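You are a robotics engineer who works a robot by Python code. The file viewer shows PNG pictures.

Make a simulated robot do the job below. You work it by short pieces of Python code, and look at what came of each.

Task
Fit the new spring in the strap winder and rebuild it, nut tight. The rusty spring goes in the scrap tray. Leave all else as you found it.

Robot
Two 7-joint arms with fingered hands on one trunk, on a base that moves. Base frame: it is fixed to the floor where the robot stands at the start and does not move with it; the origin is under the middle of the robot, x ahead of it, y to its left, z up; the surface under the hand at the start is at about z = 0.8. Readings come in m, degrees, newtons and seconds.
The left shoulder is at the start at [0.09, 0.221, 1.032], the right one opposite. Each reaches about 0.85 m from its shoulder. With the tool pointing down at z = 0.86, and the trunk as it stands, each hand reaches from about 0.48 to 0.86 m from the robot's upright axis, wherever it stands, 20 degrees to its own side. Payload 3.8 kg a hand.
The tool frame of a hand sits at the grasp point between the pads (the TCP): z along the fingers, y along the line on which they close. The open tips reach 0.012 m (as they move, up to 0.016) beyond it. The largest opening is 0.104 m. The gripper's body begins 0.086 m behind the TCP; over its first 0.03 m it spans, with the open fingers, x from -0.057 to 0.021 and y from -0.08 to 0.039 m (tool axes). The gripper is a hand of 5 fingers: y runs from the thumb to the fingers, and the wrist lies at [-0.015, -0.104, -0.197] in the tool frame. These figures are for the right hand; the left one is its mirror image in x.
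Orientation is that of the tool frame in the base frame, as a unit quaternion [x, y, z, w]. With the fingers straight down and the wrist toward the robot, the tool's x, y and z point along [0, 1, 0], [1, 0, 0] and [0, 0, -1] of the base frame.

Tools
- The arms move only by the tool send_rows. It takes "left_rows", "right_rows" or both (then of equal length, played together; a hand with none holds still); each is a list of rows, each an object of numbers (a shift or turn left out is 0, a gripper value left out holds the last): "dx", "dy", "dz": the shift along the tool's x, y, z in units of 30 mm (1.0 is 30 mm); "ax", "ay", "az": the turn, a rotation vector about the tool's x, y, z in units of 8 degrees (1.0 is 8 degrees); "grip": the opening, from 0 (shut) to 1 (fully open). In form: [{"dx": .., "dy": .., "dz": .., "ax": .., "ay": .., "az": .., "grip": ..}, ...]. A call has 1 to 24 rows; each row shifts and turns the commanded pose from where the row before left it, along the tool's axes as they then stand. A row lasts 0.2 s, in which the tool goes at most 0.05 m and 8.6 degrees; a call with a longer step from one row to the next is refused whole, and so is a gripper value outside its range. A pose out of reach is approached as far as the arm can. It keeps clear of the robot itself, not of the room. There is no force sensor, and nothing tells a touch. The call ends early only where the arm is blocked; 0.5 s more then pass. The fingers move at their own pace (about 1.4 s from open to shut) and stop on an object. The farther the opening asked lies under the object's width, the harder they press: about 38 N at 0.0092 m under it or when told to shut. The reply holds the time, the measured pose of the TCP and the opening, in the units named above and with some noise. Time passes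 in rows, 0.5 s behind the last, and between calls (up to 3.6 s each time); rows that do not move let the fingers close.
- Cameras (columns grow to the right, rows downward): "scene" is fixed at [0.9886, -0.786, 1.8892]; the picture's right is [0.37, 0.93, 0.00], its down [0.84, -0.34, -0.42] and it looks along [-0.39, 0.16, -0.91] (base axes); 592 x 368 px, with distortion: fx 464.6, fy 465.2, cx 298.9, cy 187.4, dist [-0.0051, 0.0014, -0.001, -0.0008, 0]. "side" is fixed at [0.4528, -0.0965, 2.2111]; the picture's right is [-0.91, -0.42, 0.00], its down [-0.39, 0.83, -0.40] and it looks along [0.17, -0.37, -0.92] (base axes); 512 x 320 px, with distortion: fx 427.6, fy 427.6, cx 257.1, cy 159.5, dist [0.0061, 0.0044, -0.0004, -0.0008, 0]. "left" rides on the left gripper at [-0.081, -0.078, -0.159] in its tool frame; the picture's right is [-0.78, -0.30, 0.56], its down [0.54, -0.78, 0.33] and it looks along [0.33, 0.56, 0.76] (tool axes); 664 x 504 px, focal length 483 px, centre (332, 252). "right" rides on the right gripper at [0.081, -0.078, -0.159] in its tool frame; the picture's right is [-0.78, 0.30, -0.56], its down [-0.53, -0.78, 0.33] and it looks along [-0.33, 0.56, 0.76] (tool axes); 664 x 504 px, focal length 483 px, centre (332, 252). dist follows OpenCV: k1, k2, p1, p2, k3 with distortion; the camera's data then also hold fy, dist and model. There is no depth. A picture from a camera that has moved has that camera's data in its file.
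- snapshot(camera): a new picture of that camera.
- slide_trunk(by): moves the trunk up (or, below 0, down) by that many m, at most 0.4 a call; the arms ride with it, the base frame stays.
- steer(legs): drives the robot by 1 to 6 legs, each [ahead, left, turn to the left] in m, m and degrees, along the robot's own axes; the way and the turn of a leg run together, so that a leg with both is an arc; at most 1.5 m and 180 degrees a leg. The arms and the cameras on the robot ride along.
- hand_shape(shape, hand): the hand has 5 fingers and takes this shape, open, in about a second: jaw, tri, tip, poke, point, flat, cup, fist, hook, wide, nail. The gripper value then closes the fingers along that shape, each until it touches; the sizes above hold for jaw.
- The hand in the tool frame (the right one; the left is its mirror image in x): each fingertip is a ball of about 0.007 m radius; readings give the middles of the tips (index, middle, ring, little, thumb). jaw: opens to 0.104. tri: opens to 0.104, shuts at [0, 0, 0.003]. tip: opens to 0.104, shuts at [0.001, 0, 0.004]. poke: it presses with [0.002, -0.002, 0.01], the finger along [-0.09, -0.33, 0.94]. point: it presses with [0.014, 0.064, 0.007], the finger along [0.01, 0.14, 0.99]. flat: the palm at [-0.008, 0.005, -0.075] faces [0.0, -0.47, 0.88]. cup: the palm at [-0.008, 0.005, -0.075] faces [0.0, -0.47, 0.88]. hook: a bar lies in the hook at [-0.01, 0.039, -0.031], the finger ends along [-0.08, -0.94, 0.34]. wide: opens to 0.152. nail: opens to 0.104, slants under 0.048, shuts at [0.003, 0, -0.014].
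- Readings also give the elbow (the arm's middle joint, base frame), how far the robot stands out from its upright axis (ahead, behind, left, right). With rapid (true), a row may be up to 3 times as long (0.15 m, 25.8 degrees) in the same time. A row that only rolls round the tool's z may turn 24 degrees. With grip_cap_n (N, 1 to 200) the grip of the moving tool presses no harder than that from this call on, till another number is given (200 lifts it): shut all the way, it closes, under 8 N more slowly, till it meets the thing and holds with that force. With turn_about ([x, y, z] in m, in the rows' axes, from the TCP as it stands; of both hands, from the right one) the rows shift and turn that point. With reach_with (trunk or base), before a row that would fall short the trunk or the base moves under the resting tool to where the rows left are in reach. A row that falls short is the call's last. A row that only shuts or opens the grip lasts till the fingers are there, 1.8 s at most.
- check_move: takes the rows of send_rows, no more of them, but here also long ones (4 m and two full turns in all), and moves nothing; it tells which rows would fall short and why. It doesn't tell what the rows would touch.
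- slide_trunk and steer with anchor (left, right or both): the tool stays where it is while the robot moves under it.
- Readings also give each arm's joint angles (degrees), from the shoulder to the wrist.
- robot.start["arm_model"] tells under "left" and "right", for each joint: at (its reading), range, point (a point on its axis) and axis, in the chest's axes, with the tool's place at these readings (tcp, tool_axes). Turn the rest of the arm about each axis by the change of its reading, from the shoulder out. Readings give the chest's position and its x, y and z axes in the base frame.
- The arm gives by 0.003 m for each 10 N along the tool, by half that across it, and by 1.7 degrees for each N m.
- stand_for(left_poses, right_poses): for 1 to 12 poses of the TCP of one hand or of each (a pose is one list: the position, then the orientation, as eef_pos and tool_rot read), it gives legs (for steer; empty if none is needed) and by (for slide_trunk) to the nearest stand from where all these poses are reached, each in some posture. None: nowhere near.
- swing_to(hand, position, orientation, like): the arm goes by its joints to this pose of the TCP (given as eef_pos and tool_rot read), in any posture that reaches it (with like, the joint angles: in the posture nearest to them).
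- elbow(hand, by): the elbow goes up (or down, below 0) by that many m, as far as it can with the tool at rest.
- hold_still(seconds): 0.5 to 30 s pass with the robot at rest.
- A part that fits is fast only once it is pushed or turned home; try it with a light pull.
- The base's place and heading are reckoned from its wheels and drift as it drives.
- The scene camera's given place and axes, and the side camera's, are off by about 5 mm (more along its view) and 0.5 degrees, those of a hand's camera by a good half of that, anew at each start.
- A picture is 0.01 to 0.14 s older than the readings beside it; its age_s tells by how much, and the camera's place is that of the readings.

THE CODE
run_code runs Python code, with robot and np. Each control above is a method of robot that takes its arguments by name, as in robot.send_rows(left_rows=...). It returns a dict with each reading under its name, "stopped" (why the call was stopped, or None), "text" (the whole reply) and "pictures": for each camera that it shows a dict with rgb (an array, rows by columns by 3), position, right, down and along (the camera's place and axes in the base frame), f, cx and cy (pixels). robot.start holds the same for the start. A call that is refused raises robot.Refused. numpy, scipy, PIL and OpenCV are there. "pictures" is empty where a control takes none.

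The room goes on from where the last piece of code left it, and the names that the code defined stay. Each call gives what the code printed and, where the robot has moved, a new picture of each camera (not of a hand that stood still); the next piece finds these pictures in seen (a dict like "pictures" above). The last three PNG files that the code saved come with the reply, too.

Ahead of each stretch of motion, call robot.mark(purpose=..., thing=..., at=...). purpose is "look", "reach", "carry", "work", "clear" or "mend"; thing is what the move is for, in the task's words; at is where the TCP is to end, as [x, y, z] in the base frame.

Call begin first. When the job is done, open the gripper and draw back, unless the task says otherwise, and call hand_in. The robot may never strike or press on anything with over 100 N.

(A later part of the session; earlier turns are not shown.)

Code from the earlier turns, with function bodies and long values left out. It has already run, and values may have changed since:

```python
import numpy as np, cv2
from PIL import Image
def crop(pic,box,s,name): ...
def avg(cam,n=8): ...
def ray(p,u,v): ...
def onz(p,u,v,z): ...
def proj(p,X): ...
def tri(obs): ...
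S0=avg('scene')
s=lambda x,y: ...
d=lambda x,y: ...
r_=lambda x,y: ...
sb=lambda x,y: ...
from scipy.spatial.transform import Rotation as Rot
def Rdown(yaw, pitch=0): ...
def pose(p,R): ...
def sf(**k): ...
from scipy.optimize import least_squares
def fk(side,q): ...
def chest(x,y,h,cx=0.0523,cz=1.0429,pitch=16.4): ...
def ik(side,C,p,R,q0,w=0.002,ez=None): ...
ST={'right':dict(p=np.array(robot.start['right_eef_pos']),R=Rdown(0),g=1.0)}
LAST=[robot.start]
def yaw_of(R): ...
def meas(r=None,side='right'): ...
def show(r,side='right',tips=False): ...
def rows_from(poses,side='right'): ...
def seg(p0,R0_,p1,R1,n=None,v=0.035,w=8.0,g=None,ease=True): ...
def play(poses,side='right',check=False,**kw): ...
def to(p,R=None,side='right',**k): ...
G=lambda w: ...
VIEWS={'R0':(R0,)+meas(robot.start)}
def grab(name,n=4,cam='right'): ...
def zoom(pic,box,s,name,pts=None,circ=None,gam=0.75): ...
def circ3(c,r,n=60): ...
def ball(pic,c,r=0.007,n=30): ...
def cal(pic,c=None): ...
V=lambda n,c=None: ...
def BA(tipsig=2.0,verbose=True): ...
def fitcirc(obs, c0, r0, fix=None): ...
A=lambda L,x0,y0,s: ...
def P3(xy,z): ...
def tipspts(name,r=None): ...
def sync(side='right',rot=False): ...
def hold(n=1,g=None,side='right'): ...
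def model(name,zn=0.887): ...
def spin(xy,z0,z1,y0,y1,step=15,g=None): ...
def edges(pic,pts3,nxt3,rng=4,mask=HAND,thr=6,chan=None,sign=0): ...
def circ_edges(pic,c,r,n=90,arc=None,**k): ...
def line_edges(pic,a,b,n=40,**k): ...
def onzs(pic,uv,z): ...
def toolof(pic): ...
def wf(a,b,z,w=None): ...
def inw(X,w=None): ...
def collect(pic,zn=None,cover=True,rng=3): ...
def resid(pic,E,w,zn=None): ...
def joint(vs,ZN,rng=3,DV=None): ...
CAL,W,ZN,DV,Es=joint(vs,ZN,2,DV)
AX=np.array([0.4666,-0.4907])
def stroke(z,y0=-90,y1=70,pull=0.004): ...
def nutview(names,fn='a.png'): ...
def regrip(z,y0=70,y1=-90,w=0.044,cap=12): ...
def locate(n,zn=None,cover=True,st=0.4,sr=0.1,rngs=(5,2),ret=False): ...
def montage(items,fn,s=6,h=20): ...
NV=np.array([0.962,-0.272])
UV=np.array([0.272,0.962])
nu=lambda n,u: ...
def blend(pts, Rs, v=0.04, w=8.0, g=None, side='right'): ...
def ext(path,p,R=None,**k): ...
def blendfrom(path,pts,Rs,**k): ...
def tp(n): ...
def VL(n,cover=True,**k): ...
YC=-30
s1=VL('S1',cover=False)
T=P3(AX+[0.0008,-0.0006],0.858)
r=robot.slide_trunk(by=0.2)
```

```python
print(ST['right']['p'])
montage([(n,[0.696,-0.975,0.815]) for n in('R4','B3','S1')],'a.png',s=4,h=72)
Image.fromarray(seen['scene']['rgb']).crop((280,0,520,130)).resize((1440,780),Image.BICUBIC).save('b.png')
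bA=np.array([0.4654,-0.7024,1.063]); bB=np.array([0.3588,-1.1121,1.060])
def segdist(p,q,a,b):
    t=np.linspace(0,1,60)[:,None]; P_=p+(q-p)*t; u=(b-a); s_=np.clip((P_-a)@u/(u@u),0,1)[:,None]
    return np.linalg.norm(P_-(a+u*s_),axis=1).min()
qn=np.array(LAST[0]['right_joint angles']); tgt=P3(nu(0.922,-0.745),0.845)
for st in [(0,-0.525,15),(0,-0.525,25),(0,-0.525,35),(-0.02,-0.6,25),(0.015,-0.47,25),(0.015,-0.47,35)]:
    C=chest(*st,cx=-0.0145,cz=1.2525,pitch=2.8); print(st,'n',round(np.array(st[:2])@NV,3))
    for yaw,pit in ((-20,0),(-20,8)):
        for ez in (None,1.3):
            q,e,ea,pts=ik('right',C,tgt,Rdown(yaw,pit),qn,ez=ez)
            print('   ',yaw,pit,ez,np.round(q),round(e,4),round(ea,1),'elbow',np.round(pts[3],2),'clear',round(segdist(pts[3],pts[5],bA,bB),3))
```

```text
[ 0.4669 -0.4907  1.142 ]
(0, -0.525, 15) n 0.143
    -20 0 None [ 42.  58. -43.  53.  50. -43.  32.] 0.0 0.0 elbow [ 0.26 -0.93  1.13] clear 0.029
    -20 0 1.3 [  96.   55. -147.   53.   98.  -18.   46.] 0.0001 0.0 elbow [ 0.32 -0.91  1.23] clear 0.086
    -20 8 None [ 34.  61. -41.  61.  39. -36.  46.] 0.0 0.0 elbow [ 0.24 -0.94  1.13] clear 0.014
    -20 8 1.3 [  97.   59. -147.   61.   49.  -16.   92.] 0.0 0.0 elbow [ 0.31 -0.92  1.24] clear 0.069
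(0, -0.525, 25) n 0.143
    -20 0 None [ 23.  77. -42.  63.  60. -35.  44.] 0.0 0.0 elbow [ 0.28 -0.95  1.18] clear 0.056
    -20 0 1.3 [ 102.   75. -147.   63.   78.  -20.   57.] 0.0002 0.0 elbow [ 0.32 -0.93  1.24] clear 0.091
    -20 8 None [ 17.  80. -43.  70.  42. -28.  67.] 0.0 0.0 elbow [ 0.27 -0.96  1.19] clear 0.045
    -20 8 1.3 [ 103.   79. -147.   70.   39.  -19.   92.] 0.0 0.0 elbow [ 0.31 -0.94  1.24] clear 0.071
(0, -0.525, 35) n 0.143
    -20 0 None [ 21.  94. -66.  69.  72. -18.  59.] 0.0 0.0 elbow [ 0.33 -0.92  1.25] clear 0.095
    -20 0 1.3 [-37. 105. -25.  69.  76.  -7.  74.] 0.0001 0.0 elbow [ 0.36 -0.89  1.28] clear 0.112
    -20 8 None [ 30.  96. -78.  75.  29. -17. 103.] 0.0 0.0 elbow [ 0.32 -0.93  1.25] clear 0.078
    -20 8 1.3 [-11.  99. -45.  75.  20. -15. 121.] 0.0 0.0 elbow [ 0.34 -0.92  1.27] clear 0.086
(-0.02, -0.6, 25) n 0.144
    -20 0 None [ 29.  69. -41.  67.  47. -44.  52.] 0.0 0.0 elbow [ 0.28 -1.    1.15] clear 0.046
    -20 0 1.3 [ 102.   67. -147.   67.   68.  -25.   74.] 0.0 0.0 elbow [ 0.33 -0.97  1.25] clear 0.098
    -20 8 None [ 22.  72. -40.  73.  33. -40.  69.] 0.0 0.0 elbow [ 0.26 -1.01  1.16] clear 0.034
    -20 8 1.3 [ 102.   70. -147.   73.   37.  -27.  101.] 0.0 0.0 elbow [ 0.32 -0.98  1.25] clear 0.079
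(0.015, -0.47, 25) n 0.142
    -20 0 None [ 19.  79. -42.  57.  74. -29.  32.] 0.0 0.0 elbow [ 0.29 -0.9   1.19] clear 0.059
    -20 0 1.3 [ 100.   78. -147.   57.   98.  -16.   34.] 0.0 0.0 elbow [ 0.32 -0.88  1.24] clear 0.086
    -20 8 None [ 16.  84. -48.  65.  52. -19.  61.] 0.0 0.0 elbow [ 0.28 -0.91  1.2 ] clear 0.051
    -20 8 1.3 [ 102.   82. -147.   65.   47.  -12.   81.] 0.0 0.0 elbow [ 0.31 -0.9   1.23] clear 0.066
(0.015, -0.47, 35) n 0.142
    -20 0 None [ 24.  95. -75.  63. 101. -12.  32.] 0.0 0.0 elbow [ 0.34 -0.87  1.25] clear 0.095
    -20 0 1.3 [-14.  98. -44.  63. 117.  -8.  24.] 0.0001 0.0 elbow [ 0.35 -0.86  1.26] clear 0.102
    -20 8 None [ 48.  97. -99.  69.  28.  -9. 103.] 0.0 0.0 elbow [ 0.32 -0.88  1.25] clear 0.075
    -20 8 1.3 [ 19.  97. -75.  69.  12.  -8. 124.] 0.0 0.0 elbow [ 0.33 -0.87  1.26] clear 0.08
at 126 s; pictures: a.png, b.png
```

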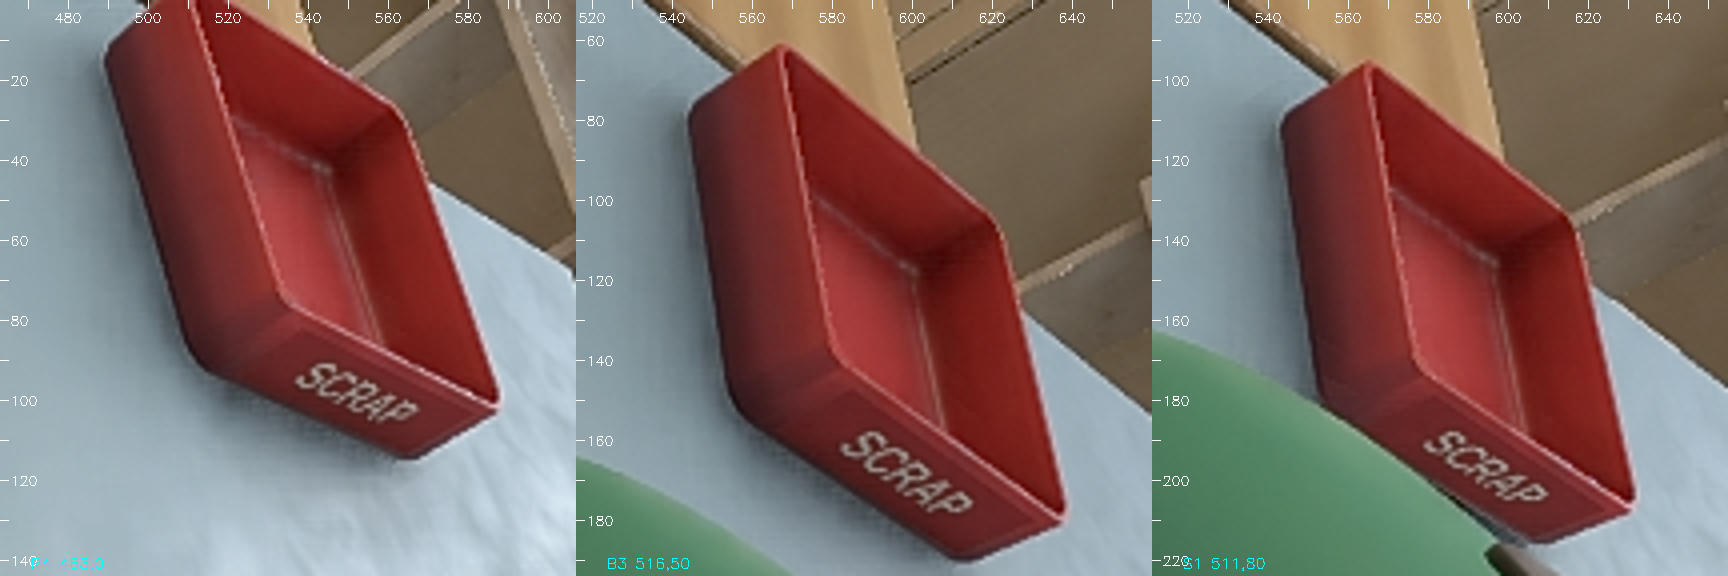

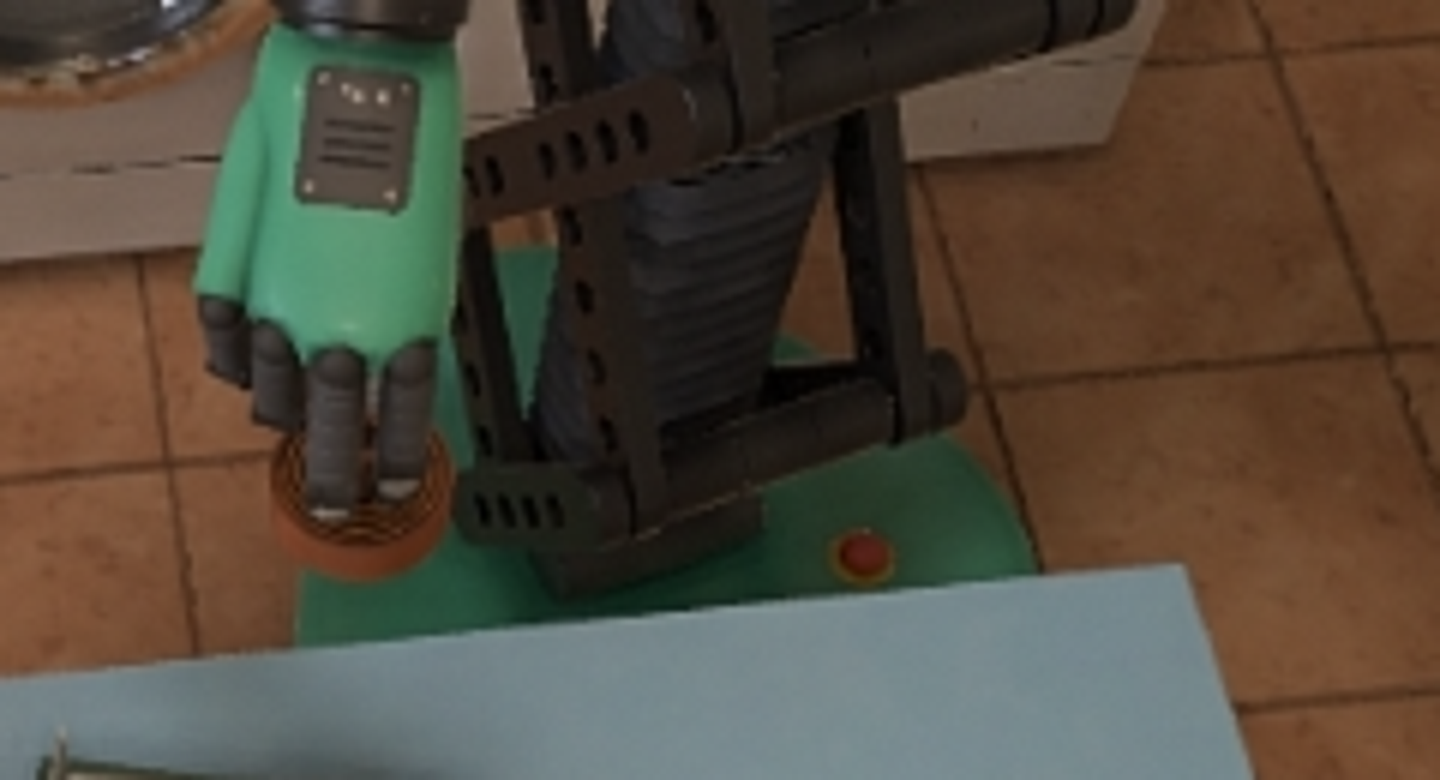

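```python
cs=[tri([(V('R4'),533.5,75),(V('B3'),581.5,139.5),(V('S1'),578.5,172.5),s(600,826),d(797,360)]),
    tri([(V('R4'),587.5,101),(V('B3'),638,179),(V('S1'),631.5,205),s(447,843),d(874,272)]),
    tri([(V('R4'),562.5,27.5),(V('B3'),621,105),(V('S1'),616,135),s(447,1000),d(780,210)]),
    tri([(V('B3'),567.5,61.5),(V('S1'),565.5,96),s(607,987),d(708,288)])]
for c in cs: print(c)
SC=np.mean([c[0] for c in cs],0); print(SC,SC[:2]@NV,SC[:2]@UV)
sf(right_poses=[pose(tgt,Rdown(-20)),pose(tgt+[0,0,0.3],Rdown(-20))])
sf(right_poses=[pose(tgt,Rdown(-20)),pose(tgt+[0,0,0.45],Rdown(-20))])
sf(right_poses=[pose(tgt+[0.05,-0.015,0.3],Rdown(-20)),pose(tgt+[0.05,-0.015,0.5],Rdown(-20))])
sf(right_poses=[pose(tgt+[0.10,-0.03,0.2],Rdown(-20)),pose(tgt+[0.10,-0.03,0.4],Rdown(-20))])
sf(right_poses=[pose(tgt+[0.15,-0.04,0.2],Rdown(-20))])
for u,v in [(329.7,100),(329.7,107),(453,95),(447,82),(437,73),(370,42)]: print(onz(S0,u,v,0.24))
```

```text
(array([ 0.6509, -0.9018,  0.8303]), [0.0023, 0.0037, 0.0062, 0.0084, 0.0046])
(array([ 0.6231, -1.0154,  0.8301]), [0.0019, 0.0014, 0.0024, 0.0058, 0.0015])
(array([ 0.7325, -1.0457,  0.8297]), [0.0027, 0.0021, 0.0049, 0.0095, 0.0005])
(array([ 0.7636, -0.9364,  0.8282]), [0.0046, 0.0067, 0.0134, 0.0035])
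[ 0.6925 -0.9748  0.8296] 0.9313756483983878 -0.7494016567002127
{'stopped': None, 'text': 'legs: [[0.0, -0.525, 0.0], [0.0, 0.0, 30.0]]\nby: -0.1', 'legs': [[0.0, -0.525, 0.0], [0.0, 0.0, 30.0]], 'by': -0.1}
{'stopped': None, 'text': 'legs: [[-0.075, -0.75, 0.0], [0.0, 0.0, 60.0]]\nby: 0.0', 'legs': [[-0.075, -0.75, 0.0], [0.0, 0.0, 60.0]], 'by': 0.0}
{'stopped': None, 'text': 'legs: [[-0.075, -0.75, 0.0], [0.0, 0.0, 60.0]]\nby: 0.1', 'legs': [[-0.075, -0.75, 0.0], [0.0, 0.0, 60.0]], 'by': 0.1}
{'stopped': None, 'text': 'legs: [[-0.075, -0.75, 0.0], [0.0, 0.0, 60.0]]\nby: 0.1', 'legs': [[-0.075, -0.75, 0.0], [0.0, 0.0, 60.0]], 'by': 0.1}
{'stopped': None, 'text': 'legs: None\nby: None', 'legs': None, 'by': None}
[-0.0452 -0.2273  0.24  ]
[-0.0124 -0.2416  0.24  ]
[0.1294 0.2753 0.24  ]
[0.0595 0.2854 0.24  ]
[0.0004 0.2687 0.24  ]
[-0.2681  0.0704  0.24  ]
at 126 s; pictures: scene, side
```

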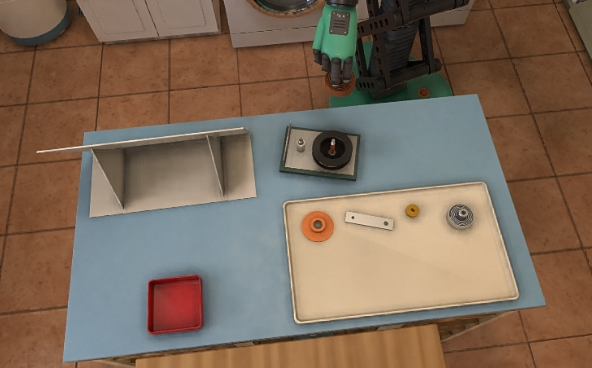

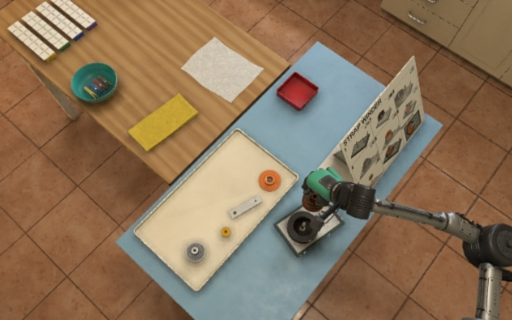

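```python
r=robot.steer(legs=[[-0.1454,-0.5114,30.0]]); LAST[0]=r; print(r['text'])
grab('S7',1)
```

```text
t: 129.8
left_eef_pos: [0.4448, -0.3032, 1.2568]
left_tool_rot: [0.495, 0.869, 0.0, 0.001]
left_gripper_width: 0.1035
left_shape: jaw
left_fingertips: [[-0.006, 0.0583, 0.0027], [0.0109, 0.0593, 0.0042], [0.0281, 0.0596, 0.0001], [0.0431, 0.0575, -0.0197], [0.0003, -0.0591, 0.0011]]
left_joint angles: [88.5, 1.8, -50.7, 86.5, 41.0, -114.7, 58.0]
left_elbow: [0.1541, -0.1667, 1.2516]
right_eef_pos: [0.6418, -0.6888, 1.1428]
right_tool_rot: [0.705, 0.709, -0.001, -0.002]
right_gripper_width: 0.0142
right_shape: tri
right_fingertips: [[0.0085, 0.0106, 0.0038], [-0.009, 0.0123, 0.0039], [-0.0252, -0.0042, -0.066], [-0.0369, -0.0061, -0.0719], [0.0, -0.0169, 0.0024]]
right_joint angles: [47.4, 88.3, -29.8, 105.1, 66.5, -78.8, 45.8]
right_elbow: [0.3015, -0.9185, 1.2558]
trunk travel left (down, up): [-0.327, 0.13]
robot x, y, heading: [-0.0103, -0.5046, 30.8]
stands out: [0.57, 0.325, 0.341, 0.571]
chest position: [-0.0249, -0.5131, 1.257]
chest axes: [[0.8591, 0.5097, -0.0463], [-0.5103, 0.86, -0.0008], [0.0394, 0.0243, 0.9989]]
at 130 s; pictures: scene, right, left, side
```

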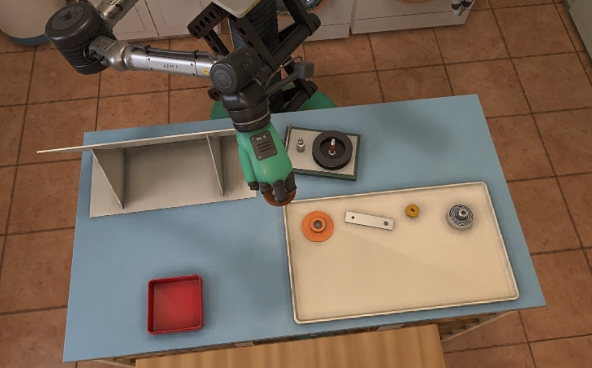

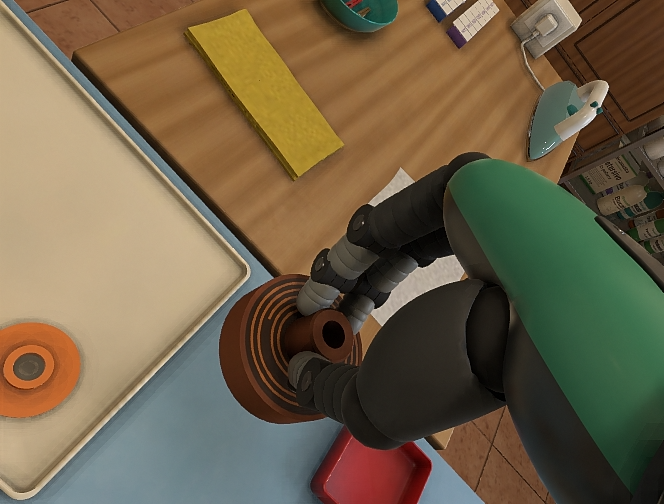

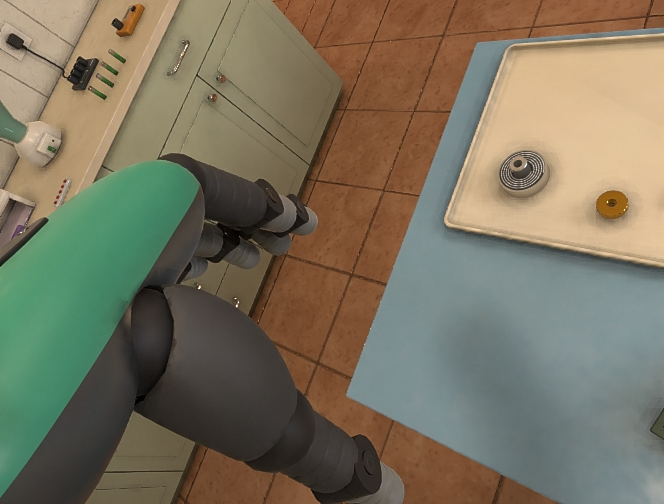

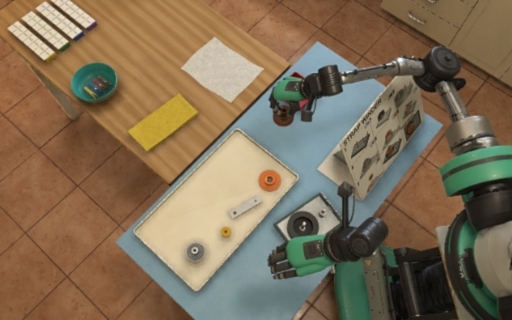

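```python
s7=V('S7')
print('cover now',onz(s7,28.5,367.5,0.8205),'was',tri([(V('C6'),286,347),(s1,359.5,130.5)]))
print('scrap corners',onz(s7,311,486,0.83),onz(s7,432,464,0.83))
p,R=toolof(VIEWS['S7'][0]); print(p,yaw_of(R))
ST['right']['p']=p.copy(); ST['right']['R']=Rdown(-30+30.7)
off=onz(s7,28.5,367.5,0.8205)[:2]-np.array([0.6379,-0.601]); print('drift',off)
SCT=SC[:2]+off-0.008*NV
path=blend([P3(p[:2]+(SCT-p[:2])*0.6,1.11),P3(p[:2]+(SCT-p[:2])*0.92,1.04),P3(SCT,0.96)],[Rdown(-8),Rdown(-14),Rdown(-16)],v=0.035)
rr=play(ext(path,P3(SCT,0.845),n=3),check=True)
if 'every row' in rr['text'] and np.linalg.norm(off)<0.04:
    r=play(path); grab('S8',1)
    C=(np.array(r['chest position']),np.array(r['chest axes']).T); _,_,pts=fk('right',np.array(r['right_joint angles'])); pts=pts@C[1].T+C[0]
    print(pts[3],pts[5],segdist(pts[3],pts[5],bA,bB))
    q,e,ea,pts=ik('right',C,P3(SCT,0.845),Rdown(-16),np.array(r['right_joint angles'])); print(np.round(q),e,pts[3],segdist(pts[3],pts[5],bA,bB))
```

```text
cover now [ 0.6317 -0.5985  0.8205] was (array([ 0.636 , -0.6026,  0.8194]), [0.0, 0.0])
scrap corners [ 0.6415 -0.8886  0.83  ] [ 0.7236 -1.0442  0.83  ]
[ 0.6417 -0.6898  1.1431] 0.5056610096330222
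drift [-0.0062  0.0025]
every row is in reach
right fingertips at the last pose, as now bent (base frame): [[0.69, -0.964, 0.84], [0.686, -0.981, 0.84], [0.666, -0.992, 0.91], [0.661, -1.003, 0.915], [0.661, -0.964, 0.841]]
t 132.7 stop None p [ 0.6792 -0.9707  0.9592] yaw -16.4 z-axis [-0.0032 -0.0024 -1.    ] w 0.0141
   err mm [ 0.6 -0.5 -0.8] rot [-0.14  0.18 -0.42] q [39.3, 99.6, -64.6, 72.6, 85.9, -32.9, 32.6] elb [0.2674, -0.9374, 1.2775]
[ 0.2689 -0.9372  1.2795] [ 0.574  -0.9544  1.157 ] 0.15233764339787723
[ 34.  86. -69.  59.  86. -21.  33.] 9.174867534424578e-07 [ 0.2989 -0.916   1.2186] 0.07482942707447665
at 133 s; pictures: scene, right, side
```

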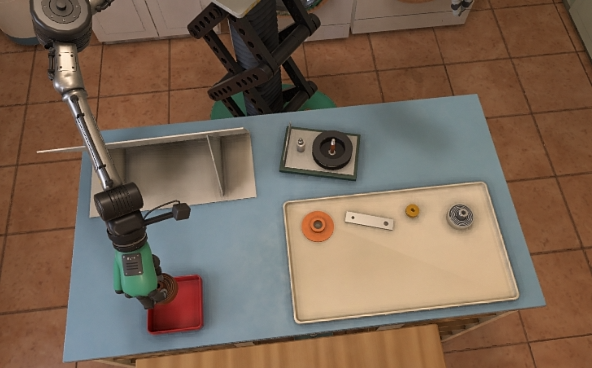

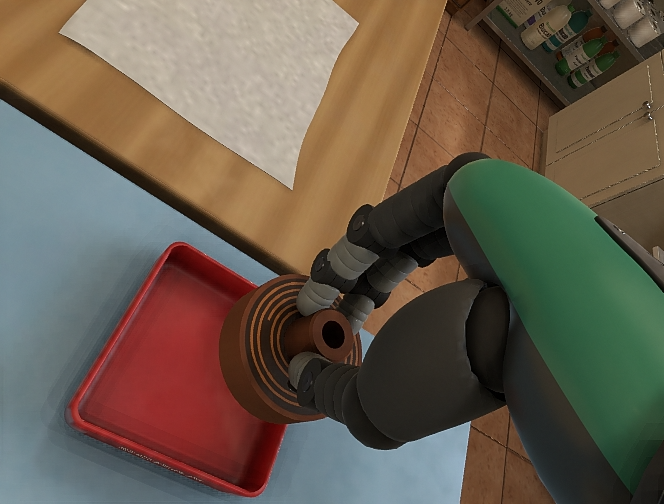

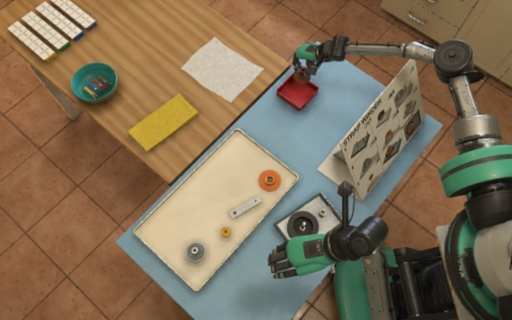

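```python
s8=V('S8'); a_,b_,c_=onz(s8,176,242,0.83),onz(s8,68,416,0.83),onz(s8,258,497,0.83); cen=(a_+c_)/2; print(a_,b_,c_,cen,SCT)
SCT=cen[:2]-0.006*NV
def clr(r):
    C=(np.array(r['chest position']),np.array(r['chest axes']).T); _,_,pts=fk('right',np.array(r['right_joint angles'])); pts=pts@C[1].T+C[0]
    return segdist(pts[3],pts[5],bA+[-0.006,0,0],bB+[-0.006,0,0])
r=play(to(P3(SCT,0.88),n=3)); c=clr(r); print(c)
if c>0.085:
    r=play(to(P3(SCT,0.840),n=4)); print(clr(r)); grab('S9',1); print(tp('S9'))
```

```text
[ 0.7564 -0.933   0.83  ] [ 0.6462 -0.9002  0.83  ] [ 0.6141 -1.012   0.83  ] [ 0.6853 -0.9725  0.83  ] [ 0.6786 -0.9702]
t 134.0 stop None p [ 0.6783 -0.972   0.8795] yaw -16.3 z-axis [-0.0016 -0.0012 -1.    ] w 0.0141
   err mm [-1.2 -1.1 -0.5] rot [-0.07  0.09 -0.26] q [35.3, 90.9, -68.5, 64.4, 85.0, -24.5, 33.6] elb [0.2898, -0.9252, 1.2399]
0.10122137374007598
t 135.2 stop None p [ 0.6764 -0.97    0.8398] yaw -16.3 z-axis [-0.0016 -0.0012 -1.    ] w 0.0143
   err mm [-3.1  0.9 -0.2] rot [-0.07  0.09 -0.26] q [33.5, 85.4, -69.4, 59.0, 84.8, -21.0, 33.3] elb [0.2965, -0.9143, 1.2154]
0.07454435112594562
[ 0.6761 -0.9708  0.84  ]
at 135 s; pictures: scene, right, side
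```

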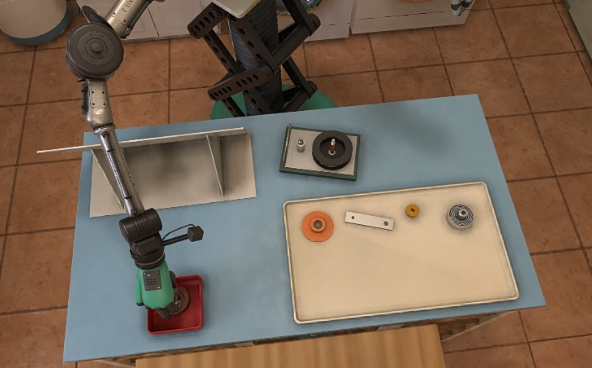

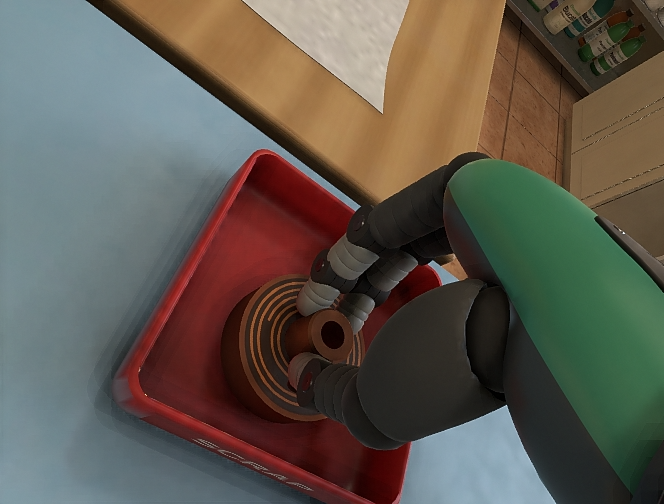

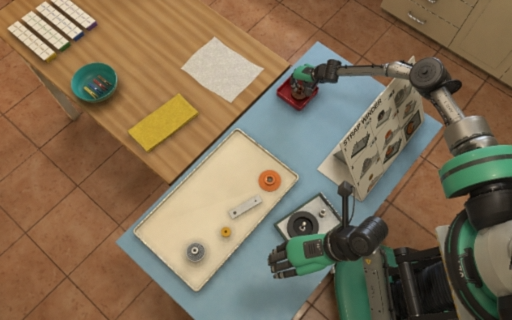

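```python
robot.mark(purpose='clear',thing='rusty spring',at=[0.69,-0.50,1.17])
bx,by,bh=LAST[0]['robot x, y, heading']
def r2w(x,y): c,s_=np.cos(np.radians(bh)),np.sin(np.radians(bh)); return np.array([bx+c*x-s_*y,by+s_*x+c*y])
TV=r2w(0.61,-0.35); print(TV)
path=hold(1,G(0.042))+seg(ST['right']['p'],Rdown(-16),P3(SCT,0.875),Rdown(-16),n=2)
path=blendfrom(path,[P3(SCT,0.98),P3(SCT+(TV-SCT)*0.1,1.08),P3(SCT+(TV-SCT)*0.3,1.15),P3(SCT+(TV-SCT)*0.5,1.17)],[Rdown(-16),Rdown(-12),Rdown(-5),Rdown(2)],v=0.045)
print(len(path))
rr=play(ext(path,P3(TV,1.17),Rdown(18),n=2),check=True)
if 'every row' in rr['text']:
    r=play(path); print(clr(r))
    C=(np.array(r['chest position']),np.array(r['chest axes']).T)
    q,e,ea,pts=ik('right',C,P3(TV,1.17),Rdown(18),np.array(r['right_joint angles'])); print(np.round(q),e,pts[3],segdist(pts[3],pts[5],bA,bB),segdist(pts[1],pts[3],bA,bB))
```

```text
[ 0.693  -0.4929]
14
every row is in reach
right fingertips at the last pose, as now bent (base frame): [[0.702, -0.48, 1.165], [0.708, -0.497, 1.165], [0.698, -0.518, 1.235], [0.7, -0.53, 1.24], [0.678, -0.497, 1.166]]
t 140.0 stop None p [ 0.6868 -0.7311  1.1666] yaw 1.9 z-axis [-0.007  -0.0015 -1.    ] w 0.042
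   err mm [ 0.5  0.8 -3.4] rot [-0.09  0.4  -0.06] q [53.0, 81.3, -27.5, 90.3, 64.7, -82.0, 30.8] elb [0.3223, -0.8973, 1.2409]
0.19624147535362452
[ 74.  48. -42.  81.  50. -89.  30.] 1.5755443106978558e-06 [ 0.404  -0.7537  1.2095] 0.15413843403098249 0.15413843403098249
at 140 s; pictures: scene, right, side
```

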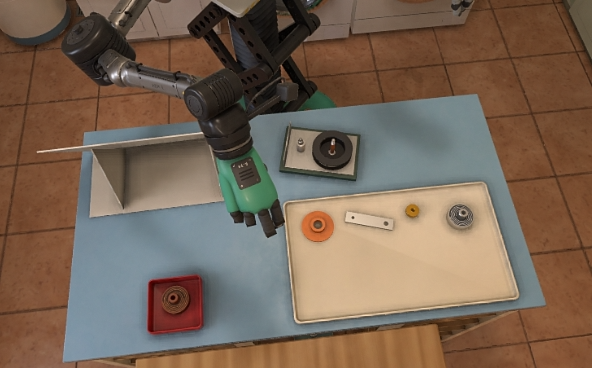

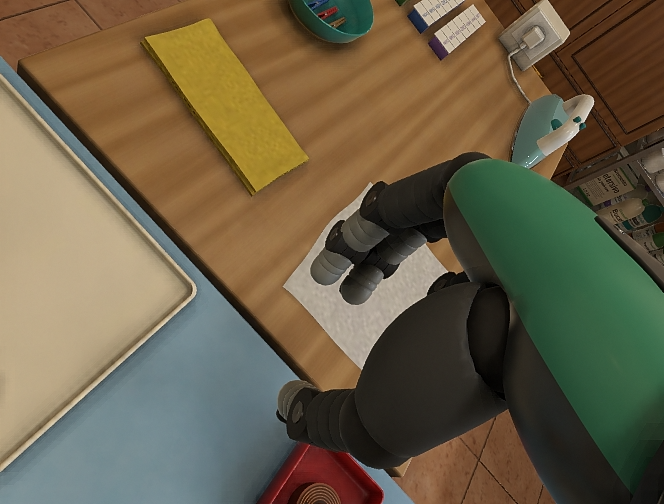

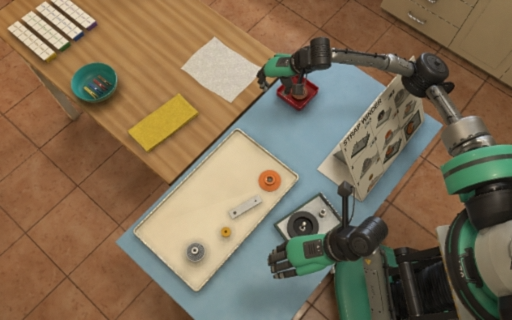

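```python
robot.mark(purpose='reach',thing='new spring',at=[0.75,-0.2705,0.84])
r=robot.steer(legs=[[0.1456,0.495,-30.5]]); LAST[0]=r; print(r['stopped'],r['robot x, y, heading'],r['right_eef_pos'],r['right_elbow'])
if r['stopped'] is None and r['right_eef_pos'][1]>-0.575:
    r=robot.slide_trunk(by=-0.2); LAST[0]=r; print(r['text'])
grab('T1',2); print(toolof(VIEWS['T1'][0]))
```

```text
None [-0.0006, -0.0232, -0.1] [0.4874, -0.5685, 1.1692] [0.0862, -0.5295, 1.2383]
t: 146.5
left_eef_pos: [0.4918, -0.0796, 1.0589]
left_tool_rot: [0.705, 0.709, 0.001, 0.001]
left_gripper_width: 0.1035
left_shape: jaw
left_fingertips: [[-0.006, 0.0583, 0.0027], [0.0109, 0.0593, 0.0042], [0.0281, 0.0596, 0.0001], [0.0431, 0.0575, -0.0197], [0.0003, -0.0591, 0.0011]]
left_joint angles: [112.5, 8.6, -59.6, 97.3, 59.9, -115.5, 73.4]
left_elbow: [0.3757, 0.2197, 1.0879]
right_eef_pos: [0.4857, -0.5708, 0.9698]
right_tool_rot: [0.86, 0.51, -0.003, -0.002]
right_gripper_width: 0.042
right_shape: tri
right_fingertips: [[0.0079, 0.0282, 0.0043], [-0.0096, 0.0283, 0.0039], [-0.0252, -0.0071, -0.0558], [-0.0371, -0.0077, -0.0619], [0.0004, -0.0284, 0.0028]]
right_joint angles: [53.4, 107.7, -27.4, 101.7, 85.9, -67.2, 34.8]
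right_elbow: [0.0657, -0.5241, 1.1134]
trunk travel left (down, up): [-0.128, 0.328]
robot x, y, heading: [-0.0008, -0.0234, -0.1]
stands out: [0.568, 0.326, 0.307, 0.616]
chest position: [0.0482, -0.0211, 1.0499]
chest axes: [[0.9617, 0.0033, -0.274], [-0.0034, 1.0, 0.0001], [0.274, 0.0008, 0.9617]]
(array([ 0.4863, -0.5716,  0.9697]), array([[ 0.4797,  0.8774, -0.0062],
       [ 0.8774, -0.4797,  0.0012],
       [-0.0019, -0.006 , -1.    ]]))
at 146 s; pictures: scene, right, left, side
```

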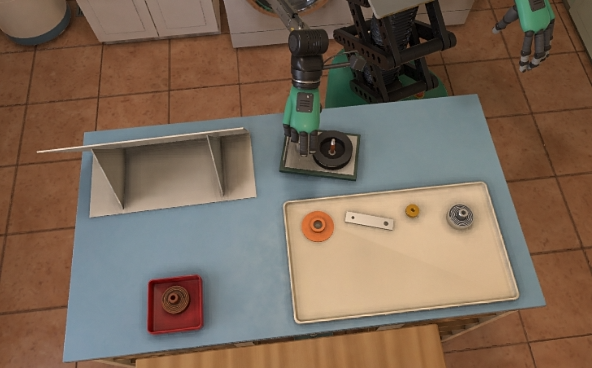

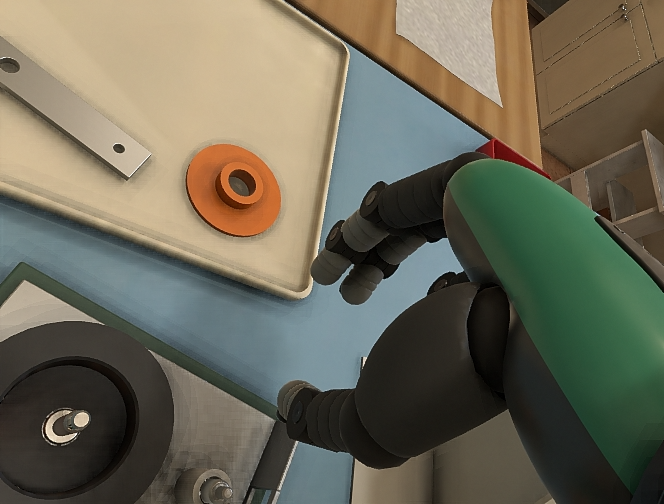

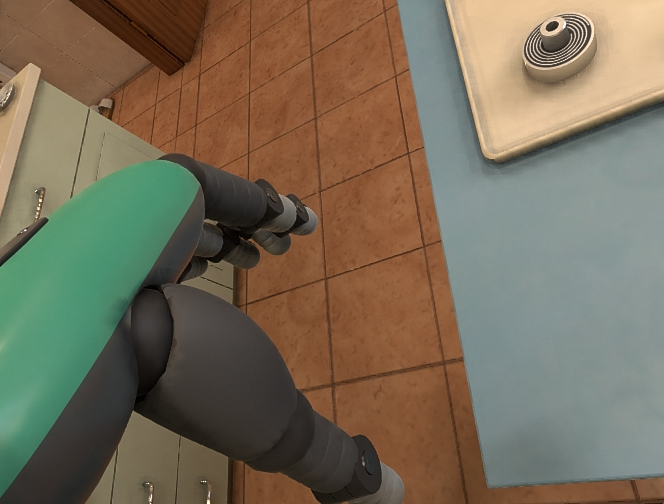

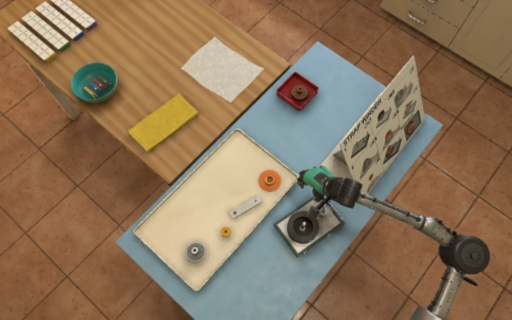

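```python
t1=V('T1'); W_old=dict(W)
zoom(VIEWS['T1'][0],(0,250,260,504),4,'b.png')
old=[wf(0,0,0.884),np.array([0.636,-0.6026,0.8194]),np.array([0.6503,-0.5144,0.81]),wf(W['a0'],W['b1'],W['zp'])]
for X,(u,v) in zip(old,[(81,418),(240.5,183),(119,148.5),(26,279)]): print(X,onz(t1,u,v,X[2])-X)
def refit(names,cover=False,free=('x','y','psi'),rngs=(8,4,2),dz=True):
    global W
    for rng in rngs:
        Es={n:collect(V(n),None,cover=cover,rng=rng) for n in names}
        def mk(x):
            w=dict(W)
            for k,v in zip(free,x): w[k]=v
            for k in('zp','zc','zd'): w[k]=W[k]+x[-1]
            return w
        def f(x):
            w=mk(x); r_=np.concatenate([resid(V(n),Es[n],w) for n in names])/0.7
            return np.concatenate([np.sign(r_)*np.sqrt(np.log1p(r_**2*2)/2),[(W['zp']+x[-1]-W_old['zp'])/(0.0005 if dz else 1e-6)]])
        r=least_squares(f,[W[k] for k in free]+[0],x_scale=[0.001 if k!='psi' else 0.3 for k in free]+[0.001]); W=mk(r.x)
    print({k:round(float(W[k]),4) for k in('x','y','psi','zp')},'rms',np.sqrt(np.mean(r.fun**2)))
    return Es
dxy=(onz(t1,81,418,0.884)-old[0])[:2]; W['x']+=dxy[0]; W['y']+=dxy[1]
Es=refit(['T1'])
zoom(VIEWS['T1'][0],(0,250,300,504),3,'a.png',np.vstack(list(Es['T1'].values())))
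```

```text
[ 0.4666 -0.4907  0.884 ] [-0.0004 -0.0051  0.    ]
[ 0.636  -0.6026  0.8194] [-0.0025 -0.006   0.    ]
[ 0.6503 -0.5144  0.81  ] [-0.0019 -0.0072  0.    ]
[ 0.5478 -0.4663  0.8191] [-0.0007 -0.0069  0.    ]
{'x': 0.4654, 'y': -0.4959, 'psi': -120.769, 'zp': 0.8189} rms 0.22555855791166393
at 146 s; pictures: b.png, a.png
```

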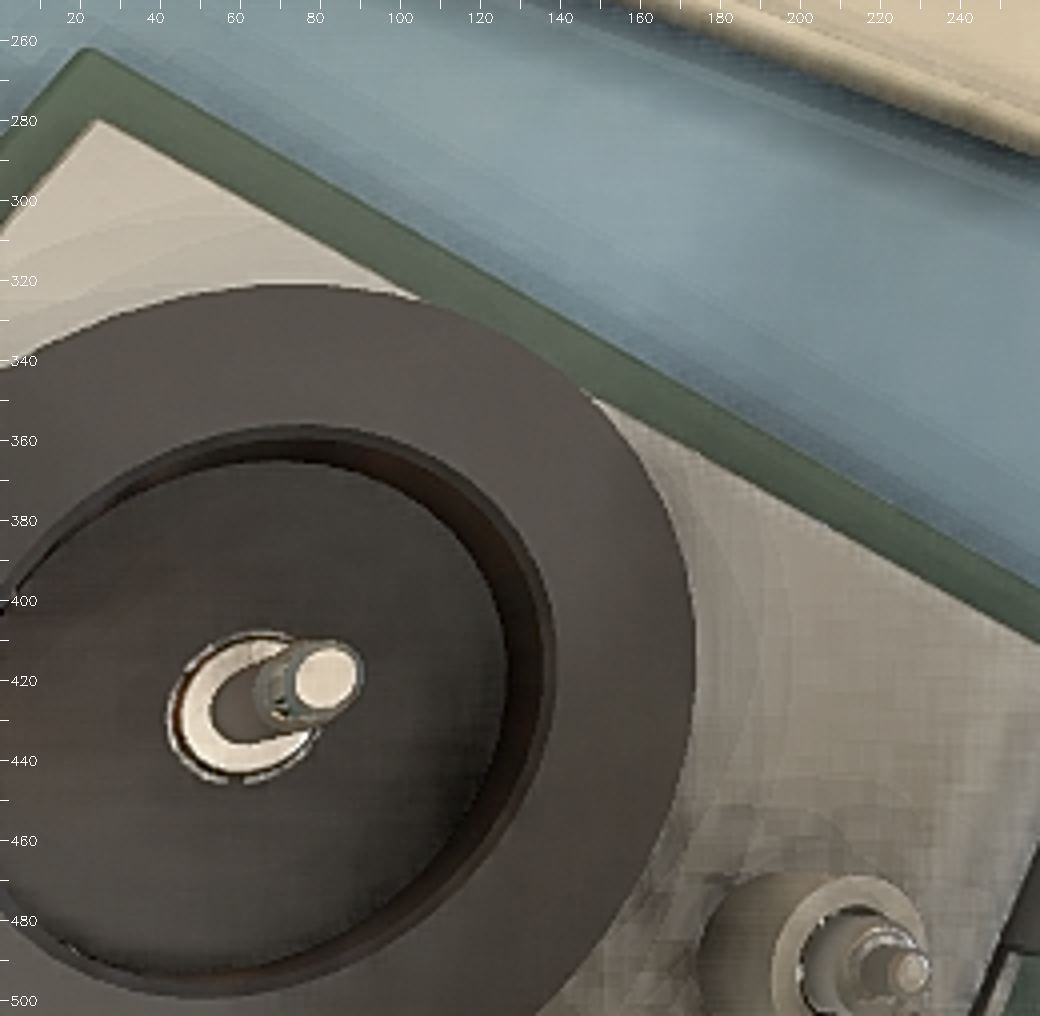

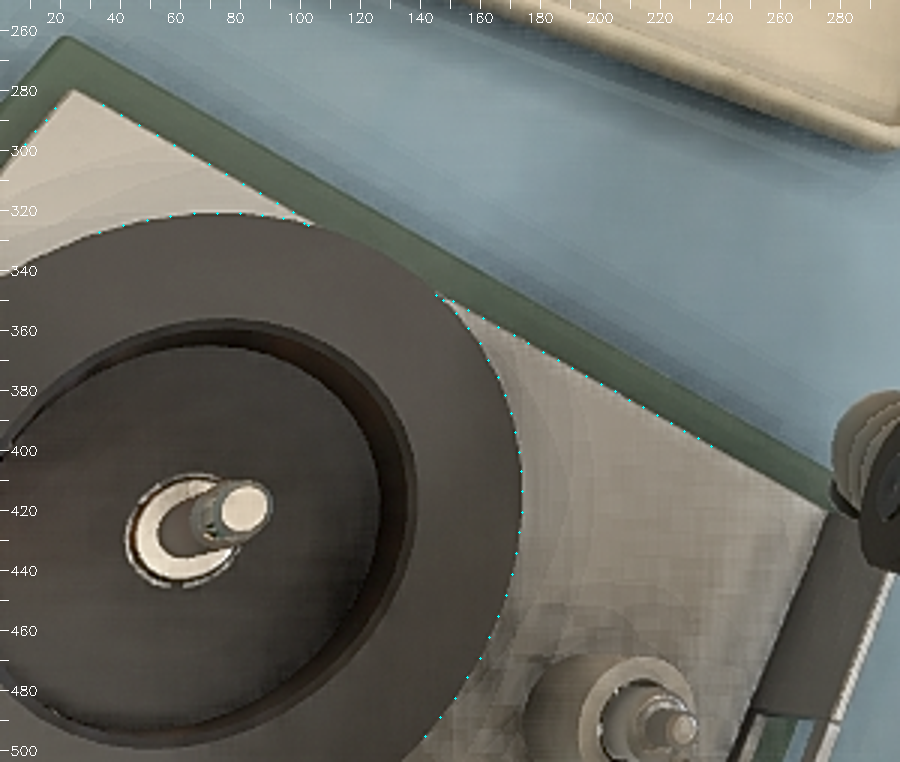

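```python
def o2n(xy,dth=-0.5):
    c,s_=np.cos(np.radians(dth)),np.sin(np.radians(dth)); v=np.array(xy[:2])-[W_old['x'],W_old['y']]
    return np.array([W['x']+c*v[0]-s_*v[1],W['y']+s_*v[0]+c*v[1]])
SPN=o2n([0.7500,-0.2705]); print(SPN)
p,R=toolof(VIEWS['T1'][0]); ST['right']['p']=p.copy(); ST['right']['R']=Rdown(yaw_of(R))
robot.mark(purpose='reach',thing='new spring',at=[float(SPN[0]),float(SPN[1]),0.84])
dl=SPN-p[:2]
path=blend([P3(p[:2]+dl*0.5,0.955),P3(p[:2]+dl*0.9,0.915),P3(SPN,0.895)],[Rdown(-22),Rdown(-15),Rdown(-14)],v=0.04,g=G(0.042))
path=ext(path,P3(SPN,0.878),n=2)
rr=play(ext(path,P3(SPN,0.84),n=1),check=True)
if 'every row' in rr['text']:
    r=play(path); grab('P1',2); print(toolof(VIEWS['P1'][0]))
    zoom(VIEWS['P1'][0],(160,230,400,470),4.5,'a.png')
```

```text
[ 0.7507 -0.2782]
every row is in reach
right fingertips at the last pose, as now bent (base frame): [[0.78, -0.275, 0.834], [0.776, -0.292, 0.834], [0.738, -0.299, 0.893], [0.734, -0.31, 0.9], [0.722, -0.269, 0.835]]
t 149.9 stop None p [ 0.7515 -0.2758  0.8761] yaw -14.0 z-axis [-0.0093  0.0054 -0.9999] w 0.042
   err mm [ 0.8  2.4 -1.9] rot [0.31 0.53 0.03] q [84.8, 26.0, -39.6, 63.3, 31.9, -82.8, 31.5] elb [0.3524, -0.3517, 0.9577]
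(array([ 0.7504, -0.2758,  0.8767]), array([[ 0.2412,  0.9704, -0.009 ],
       [ 0.9705, -0.2412,  0.0053],
       [ 0.003 , -0.01  , -0.9999]]))
at 150 s; pictures: scene, right, side, a.png
```

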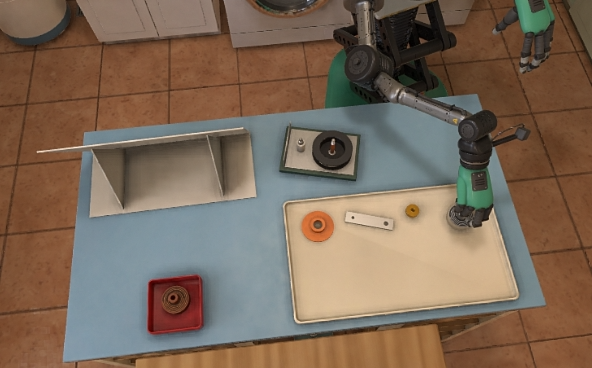

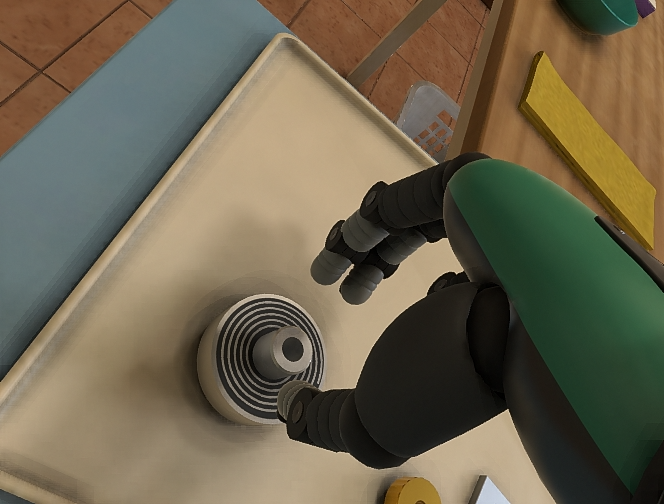

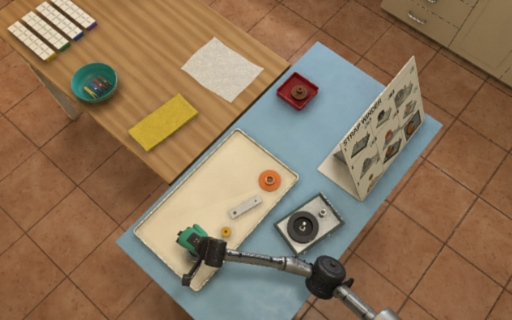

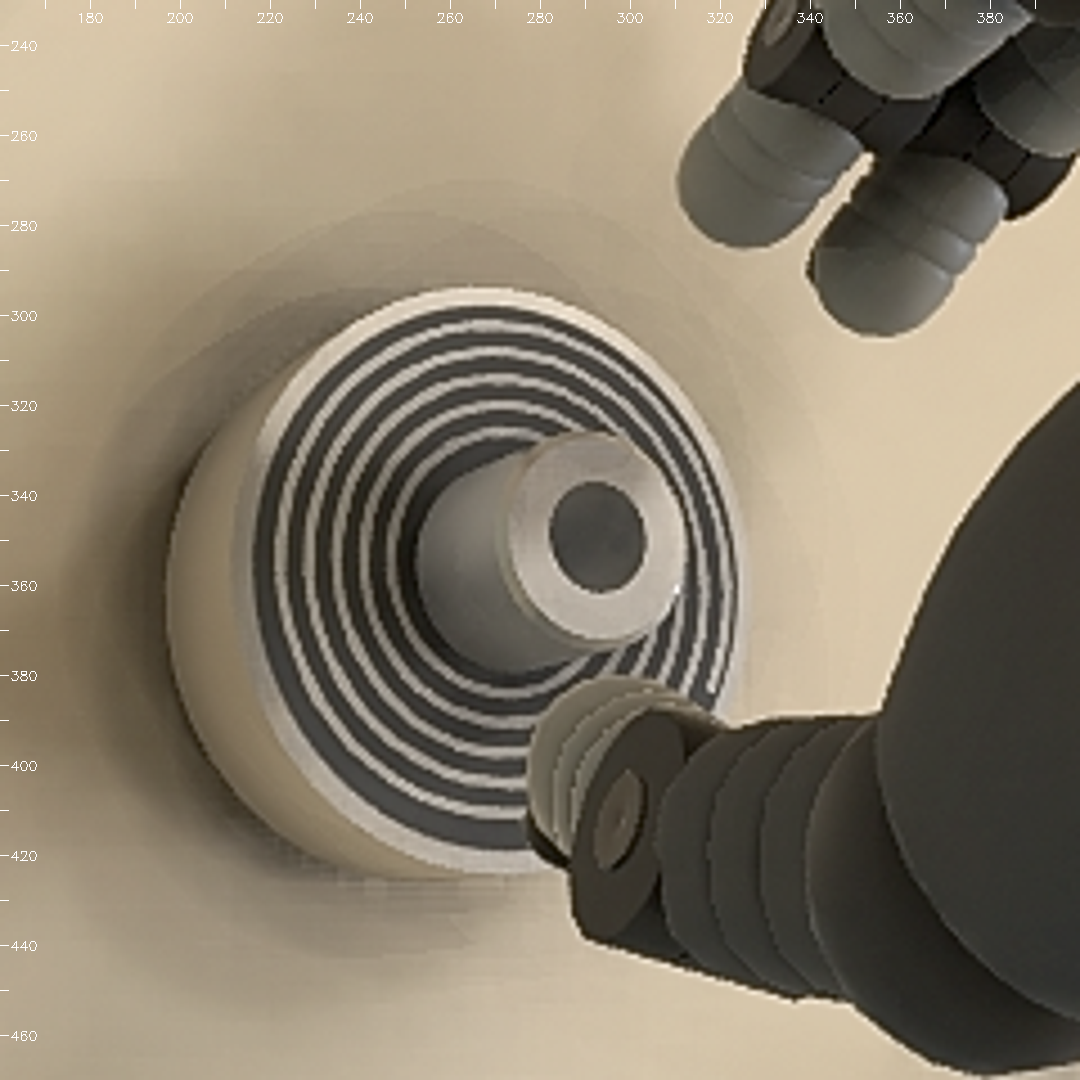

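```python
p1=V('P1')
hc,e=fitcirc([(p1,A([(549,530),(565,495),(598,481),(635,503),(646,545),(630,582),(600,592),(565,574)],160,230,4.5))],P3(SPN,0.8445),0.0056,{2:0.8445}); print(hc,e)
dk,e=fitcirc([(p1,A([(253,570),(285,430),(370,335),(480,305),(600,345),(700,450),(738,580),(290,720),(380,815),(500,850)],160,230,4.5))],P3(SPN,0.824),0.029,{3:0.0289}); print(dk,e)
SPN=hc[:2].copy()
# take the measured lean as the present command, so that the next rows level the hand
ST['right']['R']=Rot.from_rotvec(np.radians([0.22,0.45,0])).as_matrix()@ST['right']['R']
ST['right']['p']=ST['right']['p']+[0,0.0015,-0.0005]
r=play(to(P3(SPN,0.8405),Rdown(-14),n=5,g=G(0.038))); grab('P2',2); print(toolof(VIEWS['P2'][0]))
zoom(VIEWS['P2'][0],(200,220,420,440),4.5,'a.png')
```

```text
[ 0.75   -0.278   0.8445  0.0056] 0.06
[ 0.7496 -0.2774  0.8259  0.0289] 0.25
t 152.0 stop None p [ 0.7494 -0.278   0.8385] yaw -14.0 z-axis [-0.0012  0.0016 -1.    ] w 0.0391
   err mm [-0.6  0.  -2. ] rot [0.09 0.07 0.03] q [80.5, 26.7, -39.8, 64.7, 30.7, -79.3, 32.7] elb [0.3406, -0.3544, 0.944]
(array([ 0.7494, -0.2788,  0.84  ]), array([[ 0.243 ,  0.97  ,  0.    ],
       [ 0.97  , -0.243 ,  0.0015],
       [ 0.0015, -0.0003, -1.    ]]))
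at 152 s; pictures: scene, right, side, a.png
```

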